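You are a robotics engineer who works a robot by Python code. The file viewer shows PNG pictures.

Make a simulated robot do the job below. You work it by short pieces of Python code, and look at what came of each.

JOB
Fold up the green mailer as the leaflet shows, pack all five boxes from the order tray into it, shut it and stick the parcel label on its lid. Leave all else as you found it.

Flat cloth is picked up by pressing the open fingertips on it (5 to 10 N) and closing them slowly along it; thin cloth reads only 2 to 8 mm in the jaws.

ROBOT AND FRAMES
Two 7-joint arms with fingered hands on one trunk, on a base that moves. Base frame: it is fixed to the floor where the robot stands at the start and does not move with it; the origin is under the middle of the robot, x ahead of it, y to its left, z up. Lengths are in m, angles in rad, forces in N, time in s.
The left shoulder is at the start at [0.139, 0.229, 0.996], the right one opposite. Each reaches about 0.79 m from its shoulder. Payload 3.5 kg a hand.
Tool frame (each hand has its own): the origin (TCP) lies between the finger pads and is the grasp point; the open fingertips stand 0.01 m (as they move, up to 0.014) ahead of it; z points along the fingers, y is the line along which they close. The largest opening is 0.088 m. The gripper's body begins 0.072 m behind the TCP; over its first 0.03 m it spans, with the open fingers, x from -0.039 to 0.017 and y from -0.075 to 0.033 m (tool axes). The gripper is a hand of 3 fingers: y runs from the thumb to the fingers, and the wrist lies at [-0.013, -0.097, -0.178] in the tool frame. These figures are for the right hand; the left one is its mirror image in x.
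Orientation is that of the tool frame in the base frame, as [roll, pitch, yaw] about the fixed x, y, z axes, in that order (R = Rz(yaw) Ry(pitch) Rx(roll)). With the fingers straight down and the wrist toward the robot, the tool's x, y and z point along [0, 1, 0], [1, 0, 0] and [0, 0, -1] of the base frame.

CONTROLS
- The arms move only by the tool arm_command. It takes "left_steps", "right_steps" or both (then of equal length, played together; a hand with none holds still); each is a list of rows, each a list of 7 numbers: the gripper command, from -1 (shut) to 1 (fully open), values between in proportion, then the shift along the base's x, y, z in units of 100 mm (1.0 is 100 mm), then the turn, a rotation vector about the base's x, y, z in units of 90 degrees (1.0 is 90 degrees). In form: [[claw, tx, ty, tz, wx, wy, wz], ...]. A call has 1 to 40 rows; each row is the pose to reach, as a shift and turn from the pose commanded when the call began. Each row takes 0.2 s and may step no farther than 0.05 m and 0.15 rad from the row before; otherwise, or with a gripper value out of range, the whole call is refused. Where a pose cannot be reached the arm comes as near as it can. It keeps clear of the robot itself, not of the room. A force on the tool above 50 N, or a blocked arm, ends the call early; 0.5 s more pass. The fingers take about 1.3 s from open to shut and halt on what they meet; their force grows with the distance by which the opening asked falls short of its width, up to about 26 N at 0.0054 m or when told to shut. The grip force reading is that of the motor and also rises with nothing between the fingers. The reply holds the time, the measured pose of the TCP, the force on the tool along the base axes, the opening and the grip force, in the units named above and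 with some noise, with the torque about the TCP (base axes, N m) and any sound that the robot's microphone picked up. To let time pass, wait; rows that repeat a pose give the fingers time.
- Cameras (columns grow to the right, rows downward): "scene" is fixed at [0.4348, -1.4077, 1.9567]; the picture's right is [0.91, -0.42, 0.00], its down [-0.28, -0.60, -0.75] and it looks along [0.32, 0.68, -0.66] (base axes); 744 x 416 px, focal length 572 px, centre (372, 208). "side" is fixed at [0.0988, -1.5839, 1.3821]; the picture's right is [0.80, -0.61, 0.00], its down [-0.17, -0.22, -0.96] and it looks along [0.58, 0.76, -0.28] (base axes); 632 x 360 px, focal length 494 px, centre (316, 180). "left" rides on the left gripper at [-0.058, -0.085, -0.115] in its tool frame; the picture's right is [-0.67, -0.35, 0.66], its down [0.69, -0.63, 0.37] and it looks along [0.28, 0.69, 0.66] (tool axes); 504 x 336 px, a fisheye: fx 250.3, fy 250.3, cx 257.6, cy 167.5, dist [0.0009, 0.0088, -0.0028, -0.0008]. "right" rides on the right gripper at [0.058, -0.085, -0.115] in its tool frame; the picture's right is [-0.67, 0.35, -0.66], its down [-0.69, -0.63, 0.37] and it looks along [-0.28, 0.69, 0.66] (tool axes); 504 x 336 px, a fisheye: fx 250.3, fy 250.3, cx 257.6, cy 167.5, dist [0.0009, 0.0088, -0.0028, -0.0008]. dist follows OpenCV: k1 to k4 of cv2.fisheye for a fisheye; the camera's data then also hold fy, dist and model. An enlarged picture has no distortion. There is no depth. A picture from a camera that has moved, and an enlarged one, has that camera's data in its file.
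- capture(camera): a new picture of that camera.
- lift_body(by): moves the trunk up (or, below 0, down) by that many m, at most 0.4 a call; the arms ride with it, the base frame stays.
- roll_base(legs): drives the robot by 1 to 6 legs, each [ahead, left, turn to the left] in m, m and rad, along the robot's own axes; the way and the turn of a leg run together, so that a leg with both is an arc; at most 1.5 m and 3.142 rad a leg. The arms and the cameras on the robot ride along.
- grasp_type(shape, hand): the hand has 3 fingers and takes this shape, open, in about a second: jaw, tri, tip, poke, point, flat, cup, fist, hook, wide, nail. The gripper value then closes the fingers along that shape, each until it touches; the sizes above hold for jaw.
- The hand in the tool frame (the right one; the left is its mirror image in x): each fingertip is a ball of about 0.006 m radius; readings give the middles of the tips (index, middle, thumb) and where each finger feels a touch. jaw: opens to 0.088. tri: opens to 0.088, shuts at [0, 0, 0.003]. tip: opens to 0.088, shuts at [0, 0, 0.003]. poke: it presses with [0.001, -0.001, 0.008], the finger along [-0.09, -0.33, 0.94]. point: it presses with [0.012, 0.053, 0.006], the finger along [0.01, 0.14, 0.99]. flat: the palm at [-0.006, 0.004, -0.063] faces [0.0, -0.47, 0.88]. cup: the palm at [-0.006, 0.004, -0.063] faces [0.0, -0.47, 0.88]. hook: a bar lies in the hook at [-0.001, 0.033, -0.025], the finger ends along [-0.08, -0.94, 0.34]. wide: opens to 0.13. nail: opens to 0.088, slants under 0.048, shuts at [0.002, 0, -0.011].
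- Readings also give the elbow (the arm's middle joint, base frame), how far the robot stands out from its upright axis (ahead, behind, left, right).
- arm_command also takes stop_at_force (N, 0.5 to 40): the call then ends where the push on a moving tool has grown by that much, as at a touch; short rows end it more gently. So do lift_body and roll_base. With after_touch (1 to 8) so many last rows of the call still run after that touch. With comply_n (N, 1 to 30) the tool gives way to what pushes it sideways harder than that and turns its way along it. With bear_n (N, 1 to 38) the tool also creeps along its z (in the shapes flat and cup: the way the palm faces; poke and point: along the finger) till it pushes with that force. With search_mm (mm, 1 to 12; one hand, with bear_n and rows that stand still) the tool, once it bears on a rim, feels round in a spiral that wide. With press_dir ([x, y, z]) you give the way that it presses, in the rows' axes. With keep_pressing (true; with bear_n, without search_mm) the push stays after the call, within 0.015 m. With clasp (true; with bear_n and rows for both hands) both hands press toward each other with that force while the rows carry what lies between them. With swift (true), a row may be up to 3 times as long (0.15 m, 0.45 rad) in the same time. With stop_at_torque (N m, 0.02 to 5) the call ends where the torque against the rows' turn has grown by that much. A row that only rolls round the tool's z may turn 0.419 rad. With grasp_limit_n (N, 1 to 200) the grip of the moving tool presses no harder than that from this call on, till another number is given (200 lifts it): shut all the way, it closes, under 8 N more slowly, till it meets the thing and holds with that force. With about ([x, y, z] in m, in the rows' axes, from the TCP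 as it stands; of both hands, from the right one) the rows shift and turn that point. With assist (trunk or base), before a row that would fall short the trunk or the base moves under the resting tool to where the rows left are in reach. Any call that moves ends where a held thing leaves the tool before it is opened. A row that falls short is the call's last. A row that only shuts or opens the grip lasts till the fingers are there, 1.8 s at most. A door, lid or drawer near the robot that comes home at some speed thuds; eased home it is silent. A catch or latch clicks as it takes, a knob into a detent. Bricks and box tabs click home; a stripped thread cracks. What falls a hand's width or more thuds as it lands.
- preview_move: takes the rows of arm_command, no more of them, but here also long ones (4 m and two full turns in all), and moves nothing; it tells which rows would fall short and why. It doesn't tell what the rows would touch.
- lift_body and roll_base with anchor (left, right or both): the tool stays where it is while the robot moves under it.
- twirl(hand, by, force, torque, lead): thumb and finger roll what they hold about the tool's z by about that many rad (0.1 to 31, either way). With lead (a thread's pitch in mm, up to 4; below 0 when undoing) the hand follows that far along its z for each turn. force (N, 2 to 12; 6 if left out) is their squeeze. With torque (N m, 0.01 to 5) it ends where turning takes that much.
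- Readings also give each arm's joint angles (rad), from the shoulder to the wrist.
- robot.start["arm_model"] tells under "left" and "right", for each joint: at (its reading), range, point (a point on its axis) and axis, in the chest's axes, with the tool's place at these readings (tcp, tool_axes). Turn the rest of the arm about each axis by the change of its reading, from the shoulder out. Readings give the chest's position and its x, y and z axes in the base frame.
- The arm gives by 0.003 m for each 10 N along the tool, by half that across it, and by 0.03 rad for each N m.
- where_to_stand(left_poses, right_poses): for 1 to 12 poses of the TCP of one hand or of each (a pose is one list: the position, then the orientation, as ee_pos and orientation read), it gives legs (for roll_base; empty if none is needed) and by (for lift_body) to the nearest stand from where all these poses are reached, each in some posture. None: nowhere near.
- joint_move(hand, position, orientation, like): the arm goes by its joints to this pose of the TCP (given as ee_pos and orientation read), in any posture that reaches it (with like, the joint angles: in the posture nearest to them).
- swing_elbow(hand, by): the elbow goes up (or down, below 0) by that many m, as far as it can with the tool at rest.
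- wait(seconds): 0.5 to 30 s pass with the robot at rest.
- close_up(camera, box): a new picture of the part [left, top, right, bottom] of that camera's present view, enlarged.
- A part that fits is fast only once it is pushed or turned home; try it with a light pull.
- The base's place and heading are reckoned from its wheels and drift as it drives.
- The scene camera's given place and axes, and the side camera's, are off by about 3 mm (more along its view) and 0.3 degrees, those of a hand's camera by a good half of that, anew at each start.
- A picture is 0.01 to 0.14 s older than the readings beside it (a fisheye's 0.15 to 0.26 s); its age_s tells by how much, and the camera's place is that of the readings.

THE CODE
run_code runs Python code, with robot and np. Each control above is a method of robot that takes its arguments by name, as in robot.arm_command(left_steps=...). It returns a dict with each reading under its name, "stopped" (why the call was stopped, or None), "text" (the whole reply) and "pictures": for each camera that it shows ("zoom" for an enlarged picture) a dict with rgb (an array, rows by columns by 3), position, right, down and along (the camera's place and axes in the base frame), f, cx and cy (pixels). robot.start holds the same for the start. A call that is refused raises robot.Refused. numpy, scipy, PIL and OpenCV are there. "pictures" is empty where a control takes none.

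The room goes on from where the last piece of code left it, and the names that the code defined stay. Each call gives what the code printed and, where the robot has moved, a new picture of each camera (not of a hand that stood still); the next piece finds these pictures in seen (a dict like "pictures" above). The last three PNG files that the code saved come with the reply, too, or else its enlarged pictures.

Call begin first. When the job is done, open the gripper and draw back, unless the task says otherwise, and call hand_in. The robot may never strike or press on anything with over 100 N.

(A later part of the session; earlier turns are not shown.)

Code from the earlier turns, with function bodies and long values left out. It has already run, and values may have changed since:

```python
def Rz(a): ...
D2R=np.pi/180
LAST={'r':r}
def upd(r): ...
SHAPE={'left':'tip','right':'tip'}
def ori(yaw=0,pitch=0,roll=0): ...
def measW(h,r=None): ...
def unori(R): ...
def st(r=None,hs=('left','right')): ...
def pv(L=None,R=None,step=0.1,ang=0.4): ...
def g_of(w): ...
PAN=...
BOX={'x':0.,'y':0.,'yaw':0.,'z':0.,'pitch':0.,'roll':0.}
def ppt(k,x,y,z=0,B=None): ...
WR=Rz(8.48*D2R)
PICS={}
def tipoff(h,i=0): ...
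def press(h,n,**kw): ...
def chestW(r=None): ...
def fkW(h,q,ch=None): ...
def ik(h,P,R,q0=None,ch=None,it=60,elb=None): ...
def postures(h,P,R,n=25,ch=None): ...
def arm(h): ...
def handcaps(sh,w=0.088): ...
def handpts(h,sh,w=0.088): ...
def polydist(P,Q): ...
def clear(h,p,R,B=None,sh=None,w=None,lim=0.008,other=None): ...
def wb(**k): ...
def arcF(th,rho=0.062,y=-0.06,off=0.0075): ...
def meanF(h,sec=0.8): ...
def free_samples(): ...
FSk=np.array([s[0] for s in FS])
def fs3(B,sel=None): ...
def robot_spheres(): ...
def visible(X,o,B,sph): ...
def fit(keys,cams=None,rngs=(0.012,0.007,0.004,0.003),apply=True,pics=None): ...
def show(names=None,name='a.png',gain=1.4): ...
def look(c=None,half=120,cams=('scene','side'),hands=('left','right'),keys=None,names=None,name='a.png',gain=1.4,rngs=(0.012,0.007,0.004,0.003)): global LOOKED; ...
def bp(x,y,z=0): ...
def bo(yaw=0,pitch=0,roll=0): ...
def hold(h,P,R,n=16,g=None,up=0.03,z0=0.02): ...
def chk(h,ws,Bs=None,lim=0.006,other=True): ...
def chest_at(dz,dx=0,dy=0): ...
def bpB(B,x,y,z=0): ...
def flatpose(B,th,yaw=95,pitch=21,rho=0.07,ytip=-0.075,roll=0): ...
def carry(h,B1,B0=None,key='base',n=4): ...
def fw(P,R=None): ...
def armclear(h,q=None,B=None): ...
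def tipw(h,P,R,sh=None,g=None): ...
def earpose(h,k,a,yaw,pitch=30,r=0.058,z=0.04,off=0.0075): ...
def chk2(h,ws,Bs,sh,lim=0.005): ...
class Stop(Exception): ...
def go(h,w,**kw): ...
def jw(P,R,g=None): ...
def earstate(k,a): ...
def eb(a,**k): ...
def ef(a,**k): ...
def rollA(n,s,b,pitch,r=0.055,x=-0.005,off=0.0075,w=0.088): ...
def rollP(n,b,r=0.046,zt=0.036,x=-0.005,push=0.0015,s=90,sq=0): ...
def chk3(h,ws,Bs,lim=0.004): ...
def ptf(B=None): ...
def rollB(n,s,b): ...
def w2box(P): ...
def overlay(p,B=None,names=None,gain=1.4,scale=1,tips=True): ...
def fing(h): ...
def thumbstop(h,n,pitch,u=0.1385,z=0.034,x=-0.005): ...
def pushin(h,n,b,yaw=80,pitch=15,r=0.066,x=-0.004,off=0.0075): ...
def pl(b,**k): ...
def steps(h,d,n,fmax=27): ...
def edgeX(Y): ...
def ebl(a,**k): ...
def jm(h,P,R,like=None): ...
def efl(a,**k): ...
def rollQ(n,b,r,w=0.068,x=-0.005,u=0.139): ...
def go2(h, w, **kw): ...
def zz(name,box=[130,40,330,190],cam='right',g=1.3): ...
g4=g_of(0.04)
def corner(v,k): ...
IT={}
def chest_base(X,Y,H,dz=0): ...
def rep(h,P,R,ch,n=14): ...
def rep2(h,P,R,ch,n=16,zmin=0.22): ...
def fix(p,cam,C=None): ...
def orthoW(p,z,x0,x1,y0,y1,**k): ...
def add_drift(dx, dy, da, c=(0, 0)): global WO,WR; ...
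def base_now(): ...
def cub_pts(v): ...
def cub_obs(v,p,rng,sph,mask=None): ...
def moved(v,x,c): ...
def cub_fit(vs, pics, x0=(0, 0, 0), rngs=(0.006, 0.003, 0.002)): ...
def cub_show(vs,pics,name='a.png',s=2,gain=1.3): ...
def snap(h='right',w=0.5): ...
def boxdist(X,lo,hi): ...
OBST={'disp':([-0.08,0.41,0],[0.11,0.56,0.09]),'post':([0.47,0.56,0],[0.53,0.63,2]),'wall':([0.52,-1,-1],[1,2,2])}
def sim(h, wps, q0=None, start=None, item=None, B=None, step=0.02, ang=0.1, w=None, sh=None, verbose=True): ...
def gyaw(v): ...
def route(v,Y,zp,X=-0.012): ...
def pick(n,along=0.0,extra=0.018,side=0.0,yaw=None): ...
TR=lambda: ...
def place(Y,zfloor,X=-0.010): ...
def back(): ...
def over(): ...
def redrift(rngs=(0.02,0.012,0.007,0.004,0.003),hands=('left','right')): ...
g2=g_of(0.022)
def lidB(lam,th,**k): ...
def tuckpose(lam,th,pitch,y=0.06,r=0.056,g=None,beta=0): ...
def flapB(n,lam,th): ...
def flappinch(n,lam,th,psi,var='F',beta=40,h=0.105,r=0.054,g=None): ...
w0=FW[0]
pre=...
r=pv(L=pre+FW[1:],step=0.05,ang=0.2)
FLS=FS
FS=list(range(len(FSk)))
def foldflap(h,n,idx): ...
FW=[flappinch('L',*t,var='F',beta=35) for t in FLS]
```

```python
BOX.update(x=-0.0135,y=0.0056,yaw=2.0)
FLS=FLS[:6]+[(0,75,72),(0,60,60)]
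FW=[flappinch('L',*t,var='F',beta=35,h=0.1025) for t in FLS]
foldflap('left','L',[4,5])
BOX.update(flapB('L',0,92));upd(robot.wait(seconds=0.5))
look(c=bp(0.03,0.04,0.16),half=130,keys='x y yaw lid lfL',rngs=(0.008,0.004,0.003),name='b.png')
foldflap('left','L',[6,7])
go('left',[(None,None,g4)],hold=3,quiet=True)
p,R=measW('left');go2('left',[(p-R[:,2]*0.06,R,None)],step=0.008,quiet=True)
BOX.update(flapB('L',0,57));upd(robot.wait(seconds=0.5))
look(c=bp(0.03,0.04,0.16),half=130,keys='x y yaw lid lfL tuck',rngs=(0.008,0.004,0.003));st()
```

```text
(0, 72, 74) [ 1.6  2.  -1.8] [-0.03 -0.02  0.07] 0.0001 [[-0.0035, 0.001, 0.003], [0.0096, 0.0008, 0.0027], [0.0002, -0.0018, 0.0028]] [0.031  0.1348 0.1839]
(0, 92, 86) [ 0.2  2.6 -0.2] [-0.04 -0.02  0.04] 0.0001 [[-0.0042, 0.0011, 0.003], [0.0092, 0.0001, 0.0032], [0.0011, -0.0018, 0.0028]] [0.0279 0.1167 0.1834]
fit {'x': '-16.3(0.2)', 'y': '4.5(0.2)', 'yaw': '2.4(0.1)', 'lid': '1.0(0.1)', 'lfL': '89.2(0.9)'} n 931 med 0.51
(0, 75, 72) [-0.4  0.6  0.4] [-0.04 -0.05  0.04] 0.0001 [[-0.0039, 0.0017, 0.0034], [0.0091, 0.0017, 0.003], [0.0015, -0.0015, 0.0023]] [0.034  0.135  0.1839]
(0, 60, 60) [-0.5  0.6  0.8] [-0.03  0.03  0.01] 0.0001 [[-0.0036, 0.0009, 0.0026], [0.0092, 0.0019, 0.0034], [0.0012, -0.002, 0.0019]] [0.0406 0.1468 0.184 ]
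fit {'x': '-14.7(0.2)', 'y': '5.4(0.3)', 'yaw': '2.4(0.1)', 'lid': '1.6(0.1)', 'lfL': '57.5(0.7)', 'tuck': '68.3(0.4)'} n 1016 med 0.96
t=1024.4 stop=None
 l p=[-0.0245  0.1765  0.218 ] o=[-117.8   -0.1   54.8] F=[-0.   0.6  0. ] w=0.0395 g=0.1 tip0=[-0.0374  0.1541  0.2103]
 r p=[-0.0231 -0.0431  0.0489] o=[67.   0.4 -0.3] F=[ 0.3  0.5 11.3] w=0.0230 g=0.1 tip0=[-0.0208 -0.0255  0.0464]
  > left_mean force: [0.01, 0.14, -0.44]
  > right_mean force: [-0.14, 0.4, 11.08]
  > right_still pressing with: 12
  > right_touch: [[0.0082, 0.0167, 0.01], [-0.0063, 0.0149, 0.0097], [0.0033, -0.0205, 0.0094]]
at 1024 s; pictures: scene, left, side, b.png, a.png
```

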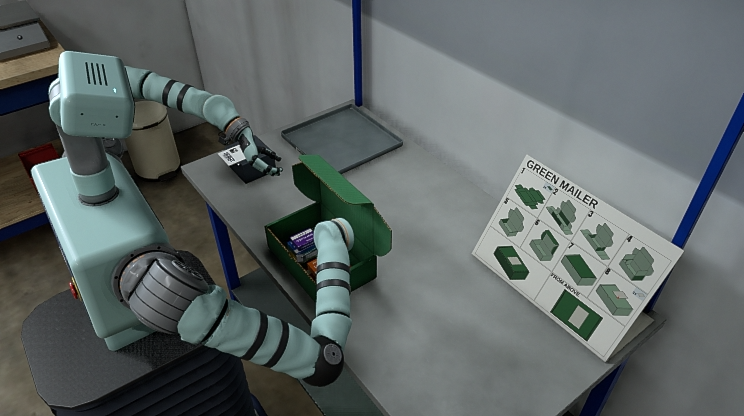

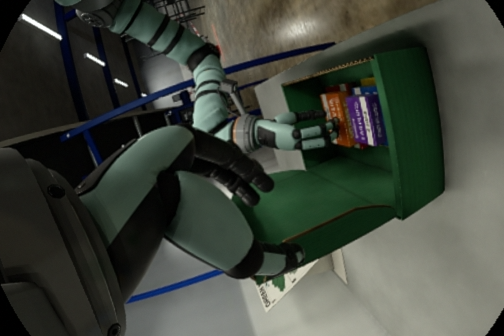

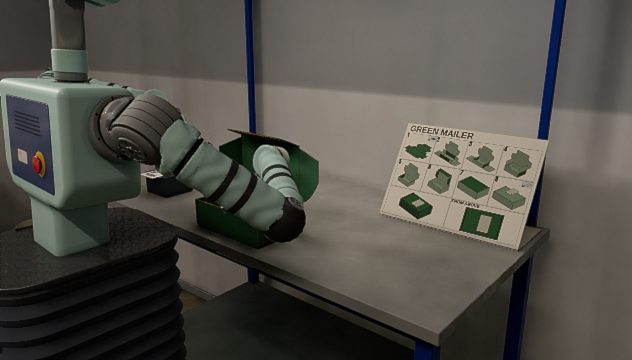

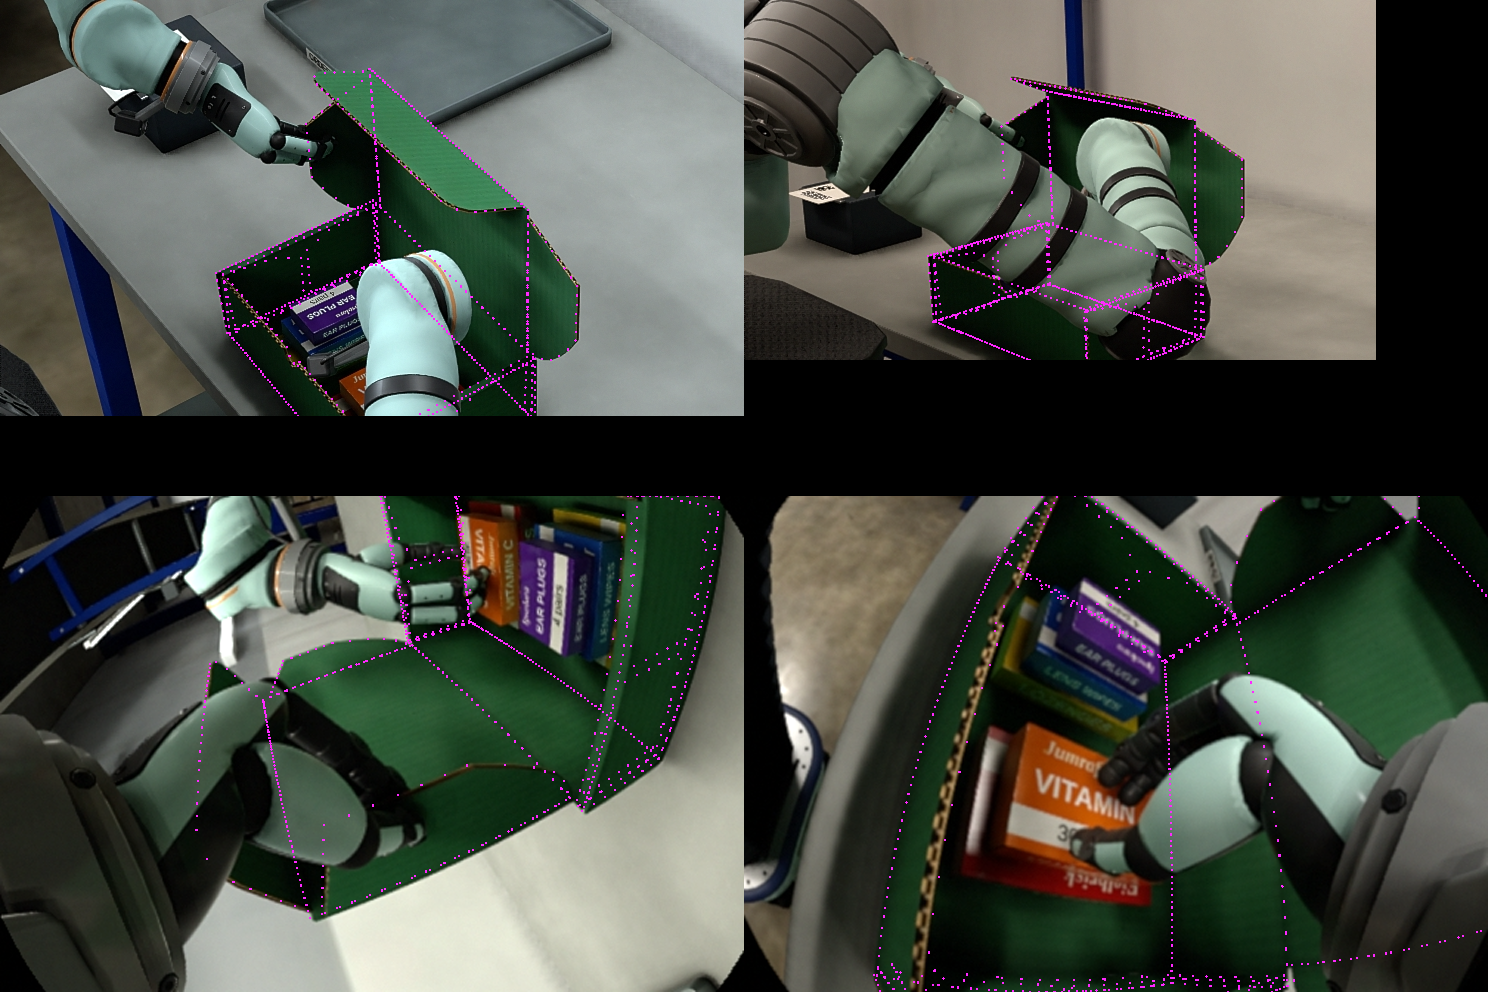

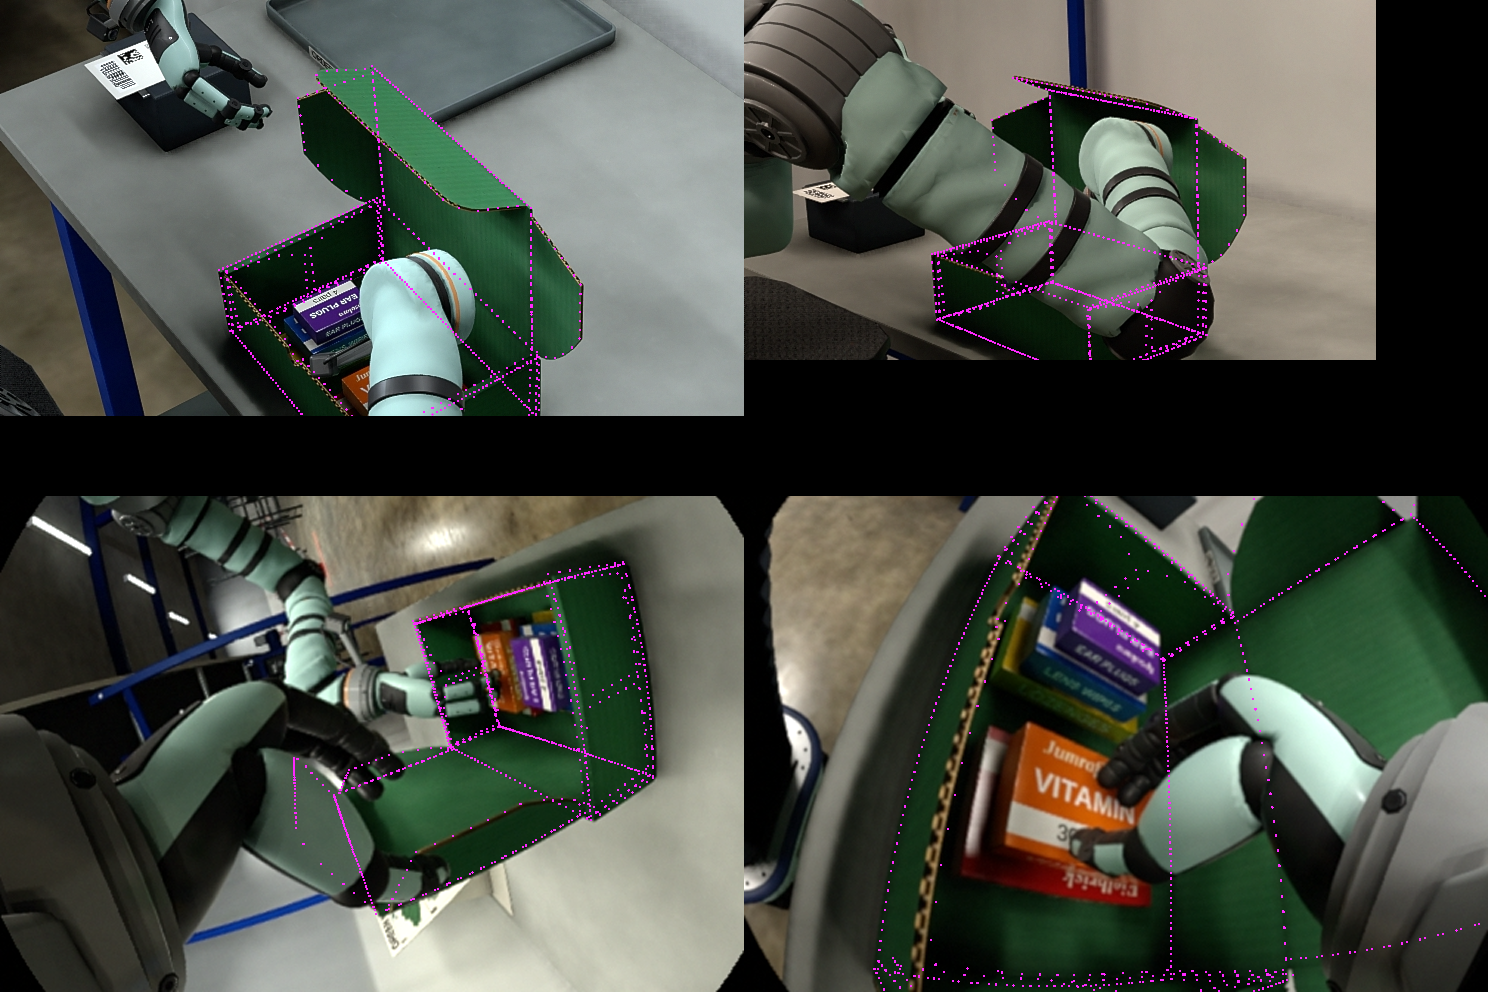

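```python
p,R=measW('right')
FW=[flappinch('R',*t,var='F',beta=35,h=0.104) for t in FLS];w0=FW[0]
RO=[(p+[-0.004,0,0.02],R,None),(bp(-0.03,-0.055,0.115),R,None),(bp(-0.04,-0.2,0.17),bo(80,5),g4),(bp(0.02,-0.25,0.22),bo(120,5,25),g4),(w0[0]-w0[1][:,2]*0.055,w0[1],g4),(w0[0],w0[1],g4)]
q=sim('right',RO,w=0.022);prev=RO[-1]
HL=[(bp(-0.04,0.15,0.19),bo(-75,5,-10),g2),(bp(-0.03,0.055,0.12),bo(-55,0),g2),(bp(-0.013,0.05,0.085),bo(-55,0),g2),(bp(-0.013,0.05,0.068),bo(-55,0),g2)]
for t,w in zip(FLS[1:6],FW[1:6]):
    q=sim('right',[w],q0=q,start=prev[:2],B=flapB('R',t[0],t[1]),w=0.003);prev=w
    print('    ',np.round(w2box(w[0]),3),clear('right',w[0],w[1],flapB('R',t[0],t[1]),sh='jaw',w=0.003,lim=0.02,other=HL[-1]))
sim('left',HL)
```

```text
0 mg 0.64 err 0.0002 e [-0.22 -0.37  0.19] [ 0.7  0.7 -0.7  1.9  1.4 -1.4  0.3] {}
1 mg 0.52 err 0.0000 e [-0.21 -0.38  0.21] [ 0.8  0.7 -0.7  2.   1.5 -1.5  0.4] {'arm:tuck': 22}
2 mg 0.50 err 0.0000 e [-0.27 -0.47  0.26] [ 0.6  1.1 -0.4  1.9  2.2 -1.5 -0.3] {}
3 mg 0.03 err 0.0962 e [-0.17 -0.39  0.33] [ 1.1  0.8 -0.6  0.9  2.8 -2.7 -0.3] {}
4 mg 0.03 err 0.0910 e [-0.18 -0.39  0.27] [ 1.   0.7 -0.2  0.9  2.8 -2.6 -1.6] {}
5 mg 0.03 err 0.0405 e [-0.15 -0.33  0.27] [ 1.1  0.5 -0.1  0.8  2.8 -2.8 -1.5] {'hand:lfR': 16}
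0 mg 0.03 err 0.0054 e [-0.2  -0.34  0.19] [ 0.8  0.5  0.1  1.3  2.5 -2.4 -1.5] {'hand:lfR': -6}
     [ 0.065 -0.173  0.184] {'mid:lfR': -2.6, 'thumb:lfR': -3.6, 'index:lfR': 0.7}
0 mg 0.42 err 0.0000 e [-0.23 -0.33  0.15] [ 0.6  0.4  0.2  1.6  2.3 -2.2 -1.3] {'hand:lfR': -5}
     [ 0.051 -0.167  0.183] {'mid:lfR': -2.3, 'thumb:lfR': -3.2, 'index:lfR': 0.7}
0 mg 0.66 err 0.0000 e [-0.26 -0.3   0.12] [ 0.5  0.3  0.2  1.9  2.  -2.1 -1.2] {'hand:lfR': -6}
     [ 0.042 -0.155  0.185] {'mid:lfR': -1.2, 'thumb:lfR': -2.1, 'index:lfR': 0.4}
0 mg 0.47 err 0.0000 e [-0.29 -0.26  0.1 ] [ 0.5  0.1  0.2  2.   1.7 -2.  -1.1] {'hand:lfR': -5}
     [ 0.032 -0.136  0.185] {'mid:lfR': -0.2, 'thumb:lfR': -0.0, 'index:lfR': 0.1}
0 mg 0.34 err 0.0000 e [-0.3  -0.22  0.09] [ 0.4 -0.   0.1  2.2  1.3 -1.9 -1. ] {'arm:table': 20, 'hand:lfR': -6}
     [ 0.029 -0.117  0.185] {'mid:lfR': 0.5, 'thumb:lfR': 0.0, 'index:lfR': -0.3}
0 mg 0.36 err 0.0000 e [-0.23  0.48  0.44] [ 1.6  1.3 -1.6  2.  -1.1  0.8  2.3] {}
1 mg 0.03 err 0.0001 e [-0.17  0.25  0.56] [ 2.3  0.5 -2.5  2.  -0.4 -0.3  2.9] {}
2 mg 0.03 err 0.0000 e [-0.15  0.24  0.52] [ 2.2  0.5 -2.5  1.9 -0.4 -0.3  2.9] {}
3 mg 0.04 err 0.0000 e [-0.14  0.24  0.51] [ 2.1  0.5 -2.5  1.9 -0.4 -0.4  2.9] {}
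at 1024 s; pictures: none, as the robot has not moved
```

```python
def go3(h,ws,**kw):
    for w in ws: r=go2(h,[w],**kw)
    return r
go3('right',RO[:1],step=0.006,quiet=True)
go('right',RO[1:3]+[([-0.03,-0.40,0.26],ori(85,10),g4)],step=0.022,quiet=True);arm('right')
p,R=measW('left');go('left',[(p+[-0.02,0.03,0.0],R,None)],step=0.02,quiet=True)
r=upd(robot.swing_elbow(hand='left',by=-0.15));arm('left')
sim('left',HL)
tgt=(np.array([0.0,-0.36,0.27]),ori(125,5,25))
qs,e,pts=ik('right',*tgt,q0=[1.4,1.1,-1.5,1.2,-0.9,1.8,0.3]);print(np.round(qs,2),e,pts[3])
q=sim('right',RO[4:],q0=qs,start=tgt);prev=RO[-1]
for t,w in zip(FLS[1:6],FW[1:6]):
    q=sim('right',[w],q0=q,start=prev[:2],B=flapB('R',t[0],t[1]),w=0.003);prev=w
```

```text
right q [ 0.606  1.276 -0.037  1.377  2.861 -2.22  -0.408] elbow [-0.2968 -0.5026  0.3132] trunk [-0.292, 0.162]
left q [ 0.337  1.148 -0.147  2.161 -1.569  1.098  1.051] elbow [-0.3474  0.5163  0.2479] trunk [-0.292, 0.162]
0 mg 0.35 err 0.0000 e [-0.24  0.47  0.27] [ 0.8  1.  -0.6  2.  -1.8  1.5  2.4] {}
1 mg 0.03 err 0.0000 e [-0.21  0.39  0.2 ] [ 0.8  0.7 -0.7  2.1 -2.7  1.6  3. ] {}
2 mg 0.06 err 0.0000 e [-0.22  0.38  0.19] [ 0.8  0.6 -0.8  2.  -2.7  1.5  2.9] {}
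3 mg 0.09 err 0.0000 e [-0.23  0.38  0.18] [ 0.7  0.6 -0.8  1.9 -2.7  1.5  2.9] {}
[ 1.91  0.88 -2.54  0.74 -1.45  2.83 -0.29] 0.005748021479265307 [-0.1489 -0.345   0.4744]
0 mg 0.03 err 0.0016 e [-0.14 -0.37  0.41] [ 1.6  0.9 -1.9  0.8 -0.8  2.2 -0.9] {}
1 mg 0.64 err 0.0000 e [-0.13 -0.34  0.38] [ 1.6  0.8 -1.9  0.8 -0.8  2.1 -0.8] {'hand:lfR': 16}
0 mg 0.68 err 0.0000 e [-0.18 -0.42  0.42] [ 1.6  1.1 -1.9  1.3 -0.4  1.3 -0.3] {'hand:lfR': -6}
0 mg 0.71 err 0.0000 e [-0.21 -0.45  0.43] [ 1.6  1.3 -1.9  1.6 -0.2  0.9 -0.1] {'hand:lfR': -5}
0 mg 0.62 err 0.0000 e [-0.23 -0.46  0.44] [ 1.6  1.4 -1.8  1.9 -0.   0.5  0.1] {'hand:lfR': -6}
0 mg 0.43 err 0.0000 e [-0.23 -0.47  0.43] [ 1.5  1.4 -1.8  2.1  0.1  0.   0.2] {'hand:lfR': -5}
0 mg 0.30 err 0.0000 e [-0.22 -0.46  0.41] [ 1.4  1.3 -1.6  2.2  0.3 -0.4  0.4] {'hand:lfR': -6}
at 1034 s; pictures: scene, right, left, side
```

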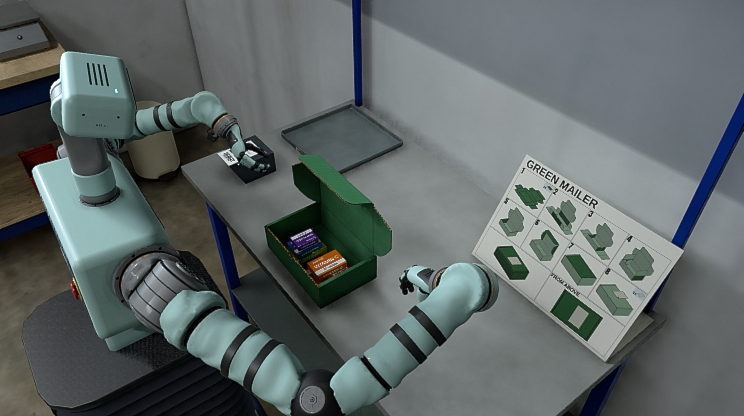

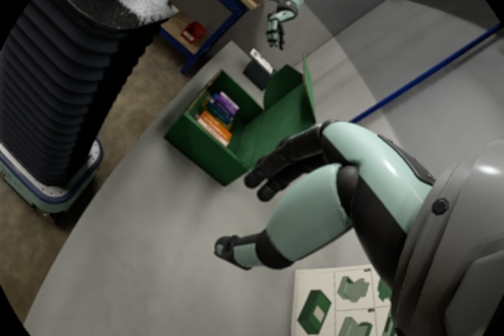

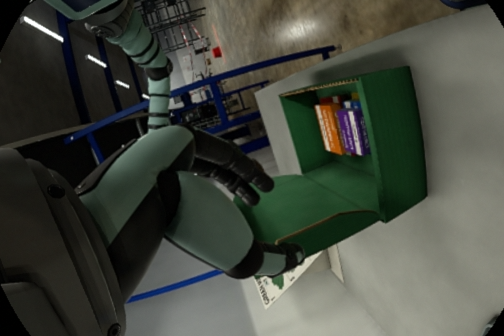

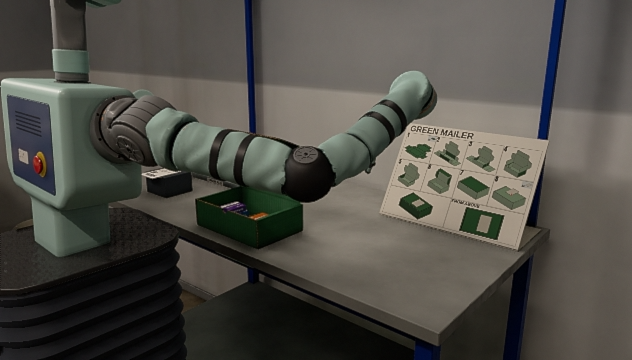

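```python
def jcheck(h,q1,q0=None,n=16,B=None):
    q0=np.array(LAST['r'][h+'_joint angles'] if q0 is None else q0);F=ptf(B);out={};tr=[]
    for t in np.linspace(0,1,n+1):
        p,R,pts,_=fkW(h,q0+(np.array(q1)-q0)*t,chestW());tr.append(p)
        A=np.r_[np.linspace(pts[3],pts[5],10),np.linspace(pts[5],pts[6],3)];N,H,r=handpts(h,SHAPE[h],0.06);H=H@R.T+p
        X=np.r_[A,H];rr=np.r_[np.full(13,0.058),r]
        for k,(lo,hi) in {**OBST,'leaflet':([0.30,-0.75,0],[0.55,-0.15,0.36]),'table':([-0.18,-1,-0.05],[0.6,0.62,0])}.items(): out[k]=min(out.get(k,9),(boxdist(X,lo,hi)-rr).min())
        for k in PAN:
            L=(X-F[k][1])@F[k][0];out['box']=min(out.get('box',9),(np.hypot(polydist(np.array(PAN[k][3]),L[:,:2]),L[:,2])-rr).min())
    print({k:round(v*1000) for k,v in out.items()});print(np.round(np.array(tr)[::2],2).tolist())
def jpath(h,q1,n=3):
    q0=np.array(LAST['r'][h+'_joint angles'])
    for t in np.linspace(0,1,n+1)[1:]:
        q=q0+(np.array(q1)-q0)*t;p,R,_,_=fkW(h,q,chestW());jm(h,p,R,like=q)
tR=(RO[4][0]+[-0.02,-0.07,0.04],RO[4][1]);qRt,e,pts=ik('right',*tR,q0=[1.4,1.1,-1.4,1.0,-1.1,2.1,-0.5]);print(np.round(qRt,2),e,pts[3]);jcheck('right',qRt)
tL=(bp(-0.06,0.22,0.21),bo(-65,10));qLt,e,pts=ik('left',*tL,q0=[0.8,1.2,-0.6,2.0,1.8,-1.3,-0.3]);print(np.round(qLt,2),e,pts[3]);jcheck('left',qLt)
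sim('left',HL[1:],q0=qLt,start=tL)
```

```text
[ 1.48  1.08 -1.53  0.79 -1.34  2.55 -1.  ] 0.00018442482451648035 [-0.1728 -0.4111  0.3991]
{'disp': 658, 'post': 839, 'wall': 230, 'leaflet': 14, 'table': 217, 'box': 72}
[[-0.03, -0.4, 0.26], [0.06, -0.41, 0.24], [0.16, -0.45, 0.24], [0.23, -0.49, 0.29], [0.27, -0.45, 0.37], [0.25, -0.35, 0.4], [0.19, -0.26, 0.35], [0.11, -0.25, 0.29], [0.05, -0.28, 0.26]]
[ 0.55  1.43 -0.39  2.23  2.04 -1.04 -0.03] 2.204900833764664e-05 [-0.3389  0.5362  0.3378]
{'disp': 145, 'post': 539, 'wall': 463, 'leaflet': 424, 'table': 196, 'box': 45}
[[-0.05, 0.21, 0.22], [-0.05, 0.17, 0.28], [-0.04, 0.17, 0.34], [-0.01, 0.18, 0.37], [0.02, 0.2, 0.37], [0.03, 0.22, 0.33], [0.02, 0.23, 0.28], [-0.02, 0.23, 0.24], [-0.08, 0.22, 0.21]]
0 mg 0.27 err 0.0000 e [-0.19  0.41  0.25] [ 1.   0.8 -0.9  2.1  1.4 -1.4  0.8] {}
1 mg 0.50 err 0.0000 e [-0.2   0.4   0.23] [ 0.9  0.7 -1.   2.   1.3 -1.3  0.7] {}
2 mg 0.58 err 0.0000 e [-0.2   0.4   0.22] [ 0.9  0.7 -1.   1.9  1.2 -1.3  0.7] {}
at 1034 s; pictures: none, as the robot has not moved
```

```python
qa=np.array([0.8,1.6,-0.6,2.0,2.6,-1.2,-0.4]);qb=np.array([1.2,1.6,-1.3,2.0,-1.0,1.2,-0.5])
jcheck('right',qa);jcheck('right',qb,qa);jcheck('right',qRt,qb)
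```

```text
{'disp': 631, 'post': 913, 'wall': 491, 'leaflet': 272, 'table': 242, 'box': 109}
[[-0.03, -0.4, 0.26], [-0.03, -0.38, 0.27], [-0.03, -0.35, 0.27], [-0.04, -0.33, 0.28], [-0.04, -0.31, 0.28], [-0.04, -0.29, 0.27], [-0.05, -0.27, 0.27], [-0.06, -0.26, 0.26], [-0.07, -0.24, 0.26]]
{'disp': 580, 'post': 833, 'wall': 403, 'leaflet': 183, 'table': 168, 'box': 52}
[[-0.07, -0.24, 0.26], [0.0, -0.26, 0.25], [0.06, -0.28, 0.26], [0.09, -0.28, 0.3], [0.1, -0.25, 0.33], [0.07, -0.21, 0.34], [0.03, -0.18, 0.32], [-0.02, -0.18, 0.26], [-0.07, -0.21, 0.2]]
{'disp': 608, 'post': 917, 'wall': 350, 'leaflet': 130, 'table': 164, 'box': 92}
[[-0.07, -0.21, 0.2], [-0.05, -0.23, 0.19], [-0.03, -0.24, 0.19], [-0.02, -0.26, 0.19], [-0.0, -0.27, 0.2], [0.01, -0.27, 0.21], [0.02, -0.28, 0.22], [0.03, -0.28, 0.24], [0.05, -0.28, 0.26]]
at 1034 s; pictures: none, as the robot has not moved
```

```python
qa=np.array([0.55,1.6,-0.45,1.9,2.6,-1.2,-0.4]);qb=np.array([0.9,1.7,-1.0,1.85,-1.0,1.2,-0.5])
jcheck('right',qa);jcheck('right',qb,qa);jcheck('right',qRt,qb)
jpath('left',qLt,n=3)
```

```text
{'disp': 670, 'post': 948, 'wall': 492, 'leaflet': 273, 'table': 210, 'box': 125}
[[-0.03, -0.4, 0.26], [-0.04, -0.38, 0.26], [-0.04, -0.37, 0.26], [-0.04, -0.35, 0.26], [-0.04, -0.34, 0.26], [-0.05, -0.32, 0.25], [-0.05, -0.31, 0.24], [-0.05, -0.3, 0.23], [-0.06, -0.29, 0.22]]
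{'disp': 665, 'post': 900, 'wall': 385, 'leaflet': 165, 'table': 175, 'box': 96}
[[-0.06, -0.29, 0.22], [0.01, -0.33, 0.21], [0.06, -0.36, 0.24], [0.1, -0.37, 0.28], [0.11, -0.35, 0.32], [0.1, -0.32, 0.34], [0.07, -0.28, 0.32], [0.02, -0.27, 0.27], [-0.02, -0.3, 0.21]]
{'disp': 690, 'post': 924, 'wall': 350, 'leaflet': 130, 'table': 165, 'box': 111}
[[-0.02, -0.3, 0.21], [-0.01, -0.31, 0.2], [-0.01, -0.31, 0.19], [0.0, -0.31, 0.19], [0.01, -0.31, 0.19], [0.02, -0.31, 0.2], [0.02, -0.3, 0.21], [0.04, -0.29, 0.23], [0.05, -0.28, 0.26]]
t=1035.3 stop=None
 l p=[-0.0231  0.1749  0.3602] o=[-117.4   35.7   77.4] F=[-0.7  0.3  0.1] w=0.0393 g=0.0 tip0=[-0.0329  0.1514  0.3694]
left q [ 0.391  1.255 -0.213  2.194 -0.346  0.393  0.672] elbow [-0.3418  0.5255  0.2835] trunk [-0.292, 0.162]
t=1036.9 stop=None
 l p=[0.0324 0.2245 0.3191] o=[-65.9  44.4  37.2] F=[-0.6 -0.1  0.9] w=0.0393 g=0.1 tip0=[0.0391 0.2018 0.3322]
left q [ 0.466  1.356 -0.291  2.225  0.81  -0.325  0.37 ] elbow [-0.3404  0.5315  0.3126] trunk [-0.292, 0.162]
t=1038.5 stop=None
 l p=[-0.0832  0.2231  0.2075] o=[-62.6   9.9  -0.1] F=[-0.4 -0.8  0.2] w=0.0393 g=0.0 tip0=[-0.0771  0.1968  0.2083]
left q [ 0.548  1.457 -0.396  2.241  2.04  -1.011 -0.037] elbow [-0.3402  0.5365  0.3442] trunk [-0.292, 0.162]
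at 1039 s; pictures: scene, left, side
```

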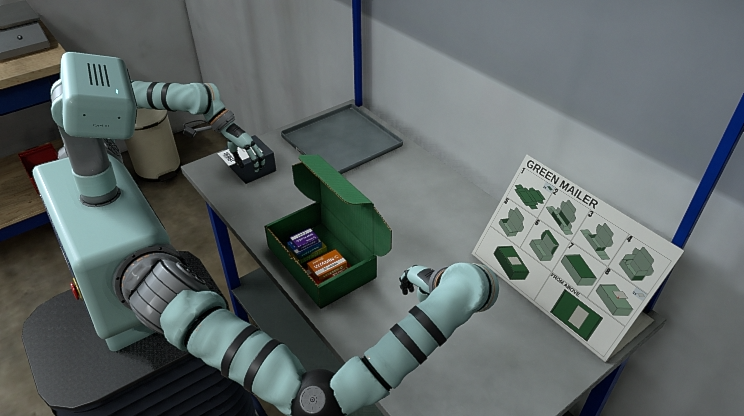

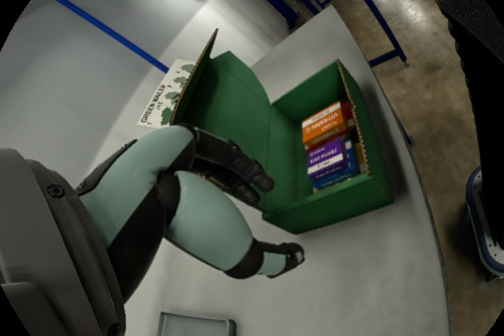

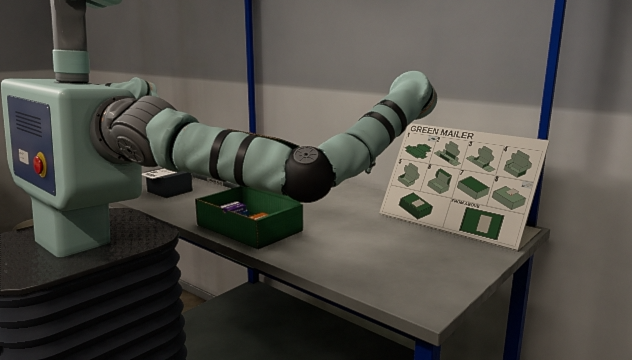

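```python
jpath('right',qa,n=1);jpath('right',qb,n=3);jpath('right',qRt,n=1)
look(keys='x y yaw lid lfR lfL tuck',rngs=(0.006,0.004,0.003),c=bp(0.03,0,0.12),half=140)
FW=[flappinch('R',*t,var='F',beta=35,h=0.104) for t in FLS];w0=FW[0]
RO=[(w0[0]-w0[1][:,2]*0.055,w0[1],g4),(w0[0],w0[1],g4)]
HL=[(bp(-0.045,0.12,0.16),bo(-58,3),g2),(bp(-0.03,0.055,0.12),bo(-55,0),g2),(bp(-0.013,0.05,0.075),bo(-55,0),g2)]
sim('left',HL);sim('right',RO)
r=pv(L=HL,step=0.05,ang=0.2);r2=pv(R=RO+FW[1:],step=0.05,ang=0.2)
```

```text
t=1040.8 stop=None
 r p=[-0.0592 -0.2866  0.2214] o=[61.6  8.4 10.4] F=[-0.6  0.4  0.2] w=0.0392 g=0.1 tip0=[-0.0511 -0.2613  0.2236]
right q [ 0.518  1.613 -0.41   1.916  2.604 -1.197 -0.394] elbow [-0.3471 -0.524   0.3829] trunk [-0.292, 0.162]
t=1042.5 stop=None
 r p=[ 0.0901 -0.371   0.2617] o=[ 60.4  11.7 -47.4] F=[ 0.2 -0.2 -0.3] w=0.0392 g=0.1 tip0=[ 0.1021 -0.3472  0.262 ]
right q [ 0.634  1.66  -0.588  1.913  1.408 -0.403 -0.419] elbow [-0.3412 -0.5213  0.394 ] trunk [-0.292, 0.162]
t=1044.2 stop=None
 r p=[ 0.09   -0.3026  0.3271] o=[ 98.7  -8.4 -89.8] F=[ 0.3 -0.2  0.2] w=0.0392 g=0.1 tip0=[ 0.0886 -0.2773  0.3188]
right q [ 0.756  1.688 -0.782  1.892  0.23   0.4   -0.487] elbow [-0.3391 -0.5212  0.4023] trunk [-0.287, 0.167]
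t=1045.9 stop=None
 r p=[-0.0222 -0.2989  0.1989] o=[157.3 -39.9 -57.5] F=[ 0.5 -0.2 -0.2] w=0.0392 g=0.1 tip0=[-0.0377 -0.2928  0.1782]
right q [ 0.937  1.728 -1.044  1.873 -0.97   1.183 -0.51 ] elbow [-0.3376 -0.52    0.415 ] trunk [-0.287, 0.167]
t=1047.7 stop=None
 r p=[ 0.0495 -0.2788  0.2427] o=[167.3   0.6 -54.9] F=[0.  0.4 0.1] w=0.0392 g=0.0 tip0=[ 0.0239 -0.2736  0.2378]
right q [ 1.417  1.087 -1.408  0.822 -1.4    2.541 -0.958] elbow [-0.1749 -0.4165  0.3854] trunk [-0.283, 0.171]
fit {'x': '-15.1(0.2)', 'y': '4.3(0.2)', 'yaw': '2.2(0.1)', 'lid': '1.6(0.1)', 'lfR': '1.9(0.5)', 'lfL': '55.1(0.8)', 'tuck': '67.8(0.4)'} n 1471 med 0.98
0 mg 0.25 err 0.0000 e [-0.24  0.47  0.29] [ 0.9  1.1 -0.8  2.2  1.5 -1.3  0.6] {}
1 mg 0.31 err 0.0000 e [-0.19  0.41  0.26] [ 1.   0.8 -0.9  2.1  1.4 -1.4  0.8] {}
2 mg 0.47 err 0.0000 e [-0.2   0.4   0.23] [ 0.9  0.7 -1.   2.   1.3 -1.3  0.7] {}
0 mg 0.38 err 0.0000 e [-0.15 -0.39  0.36] [ 1.4  1.  -1.3  0.8 -1.3  2.3 -0.7] {}
1 mg 0.62 err 0.0000 e [-0.14 -0.36  0.34] [ 1.3  0.8 -1.3  0.8 -1.3  2.2 -0.6] {'hand:lfR': 16}
6 rows: every row is in reach
left fingertips at the last pose, as now bent (base frame): [[0.722, -0.438, 0.922], [0.733, -0.427, 0.923], [0.689, -0.395, 0.924]]
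18 rows: every row is in reach
right fingertips at the last pose, as now bent (base frame): [[0.77, -0.583, 1.031], [0.776, -0.578, 1.042], [0.804, -0.622, 1.036]]
at 1048 s; pictures: scene, right, side, a.png
```

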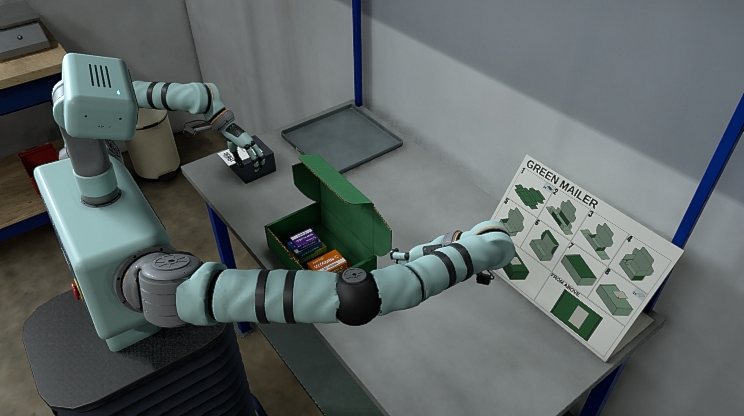

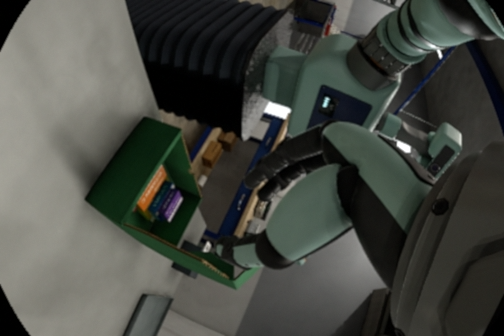

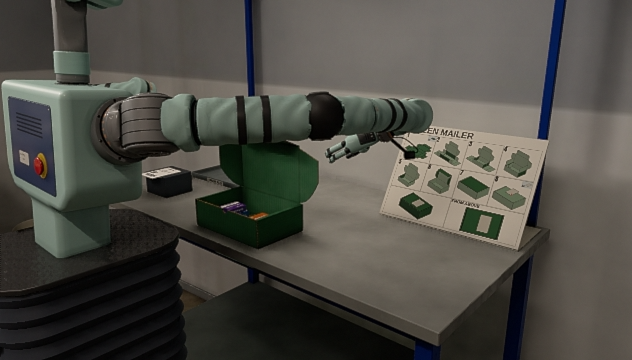

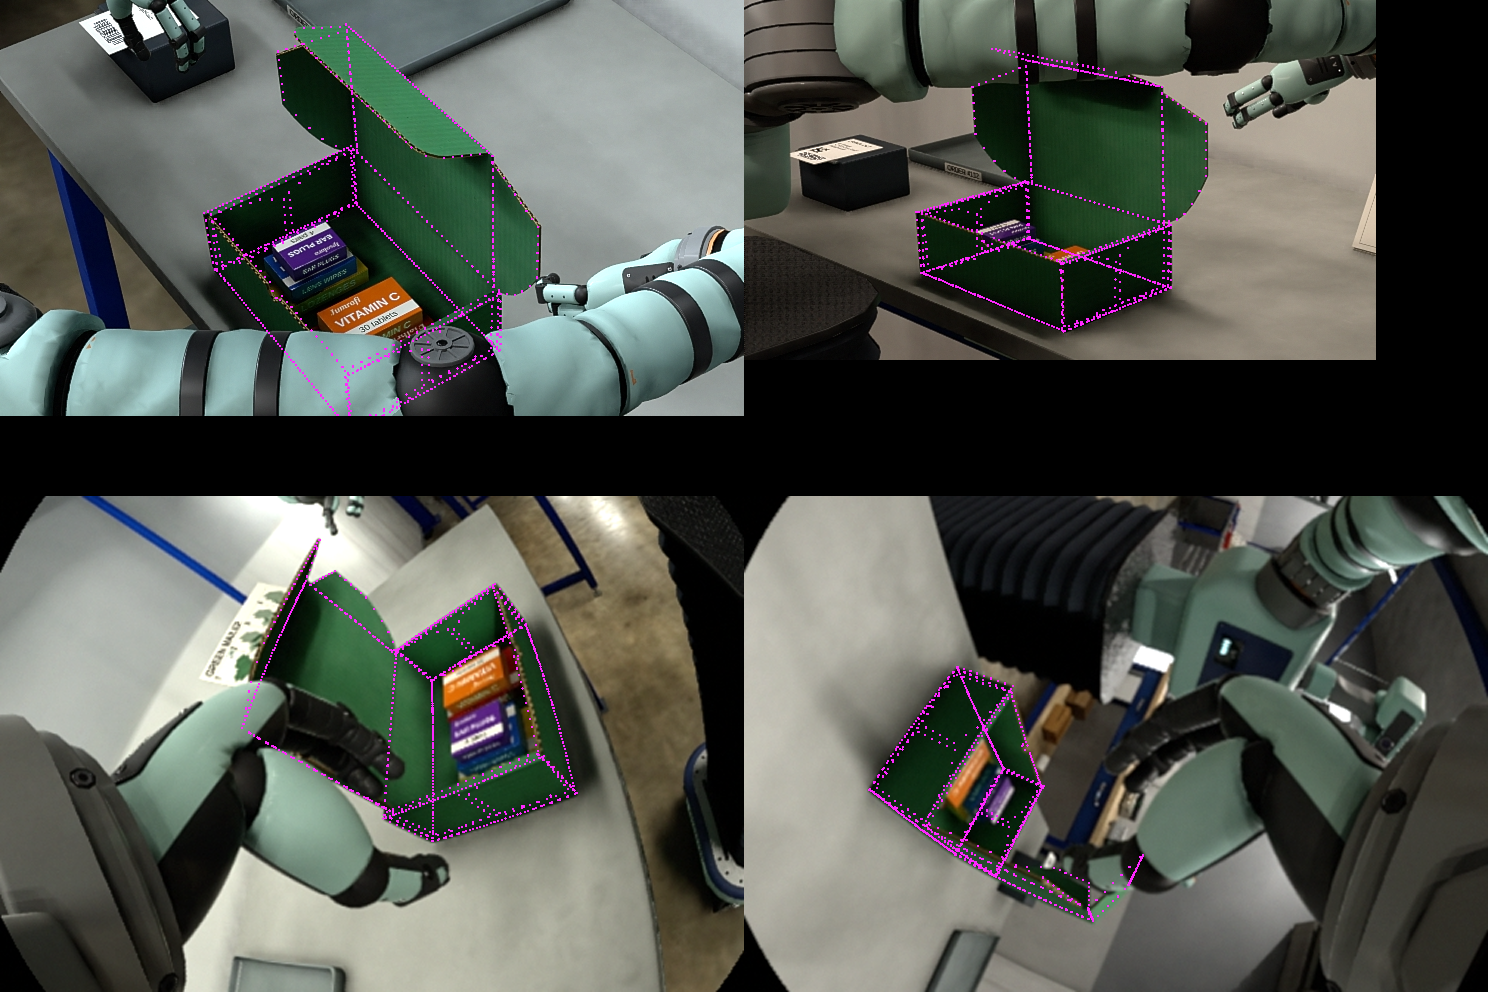

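```python
v=np.array([*bp(-0.013,0.05,0)[:2],BOX['yaw'],*IT['purple'][3:6],0.041]);x,c=cub_fit([v],[PICS['scene'],PICS['left']],rngs=(0.005,0.003,0.002));v=moved(v,x,c);pb=w2box([*v[:2],0]);print(pb)
assert np.hypot(pb[0]+0.013,pb[1]-0.05)<0.006
g1=g_of(0.016)
HL=[(bp(-0.045,0.12,0.16),bo(-58,3),g1),(bp(-0.03,0.055,0.12),bo(-55,0),g1),(bp(pb[0],pb[1],0.074),bo(-55,0),g1)]
go('left',HL[:2],step=0.02,quiet=True);go('left',HL[2:],step=0.008,stop_at_force=3,quiet=True);arm('left')
go('right',RO[:1],step=0.015,quiet=True);go('right',RO[1:],step=0.008,stop_at_force=3,quiet=True);arm('right')
press('left',12,rows=10);upd(robot.wait(seconds=0.5))
look(keys='x y yaw lid lfR',rngs=(0.006,0.004,0.003),c=bp(0.03,0,0.12),half=140);st()
```

```text
shift [-1.4   0.16 -1.35] about [-0.03   0.054] n 132 med 0.25
[-0.0144  0.0502  0.    ]
left q [ 0.906  0.745 -0.963  1.983  1.257 -1.286  0.716] elbow [-0.1999  0.3996  0.2261] trunk [-0.289, 0.166]
right q [ 1.333  0.869 -1.257  0.874 -1.239  2.117 -0.569] elbow [-0.1434 -0.3697  0.3397] trunk [-0.289, 0.166]
t=1059.3 stop=None
 l p=[-0.0321  0.0504  0.0674] o=[-53.    0.7  -0.2] F=[ 0.7 -2.  16.3] w=0.0142 g=0.1 tip0=[-0.0276  0.0359  0.0638]
  > left_mean force: [-0.1, 0.4, 9.41]
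  > left_still pressing with: 12
  > left_touch: [[-0.0069, 0.0143, 0.0094], [0.0062, 0.0124, 0.01], [-0.0025, -0.0156, 0.0101]]
  > right_mean force: [0.04, 0.19, -0.17]
  > left joints allow a turn about the tool's z of: [4.538, -1.571]
fit {'x': '-15.9(0.2)', 'y': '3.6(0.2)', 'yaw': '2.2(0.1)', 'lid': '1.3(0.1)', 'lfR': '0.6(0.6)'} n 1032 med 0.98
t=1059.8 stop=None
 l p=[-0.0321  0.0509  0.0677] o=[-53.    0.6  -0.2] F=[ 1.2 -2.4 12.5] w=0.0156 g=0.1 tip0=[-0.027   0.0335  0.0637]
 r p=[ 0.075  -0.1662  0.1863] o=[167.   -0.2 -55.1] F=[-0.7  0.4 -0.2] w=0.0392 g=0.1 tip0=[ 0.0495 -0.1609  0.181 ]
  > left_mean force: [1.6, -2.5, 15.34]
  > left_still pressing with: 12
  > left_touch: [[-0.005, 0.0179, 0.0101], [0.0074, 0.0136, 0.0099], [-0.0033, -0.0169, 0.0102]]
  > right_mean force: [-0.28, 0.2, 0.06]
at 1060 s; pictures: scene, right, left, side, a.png
```

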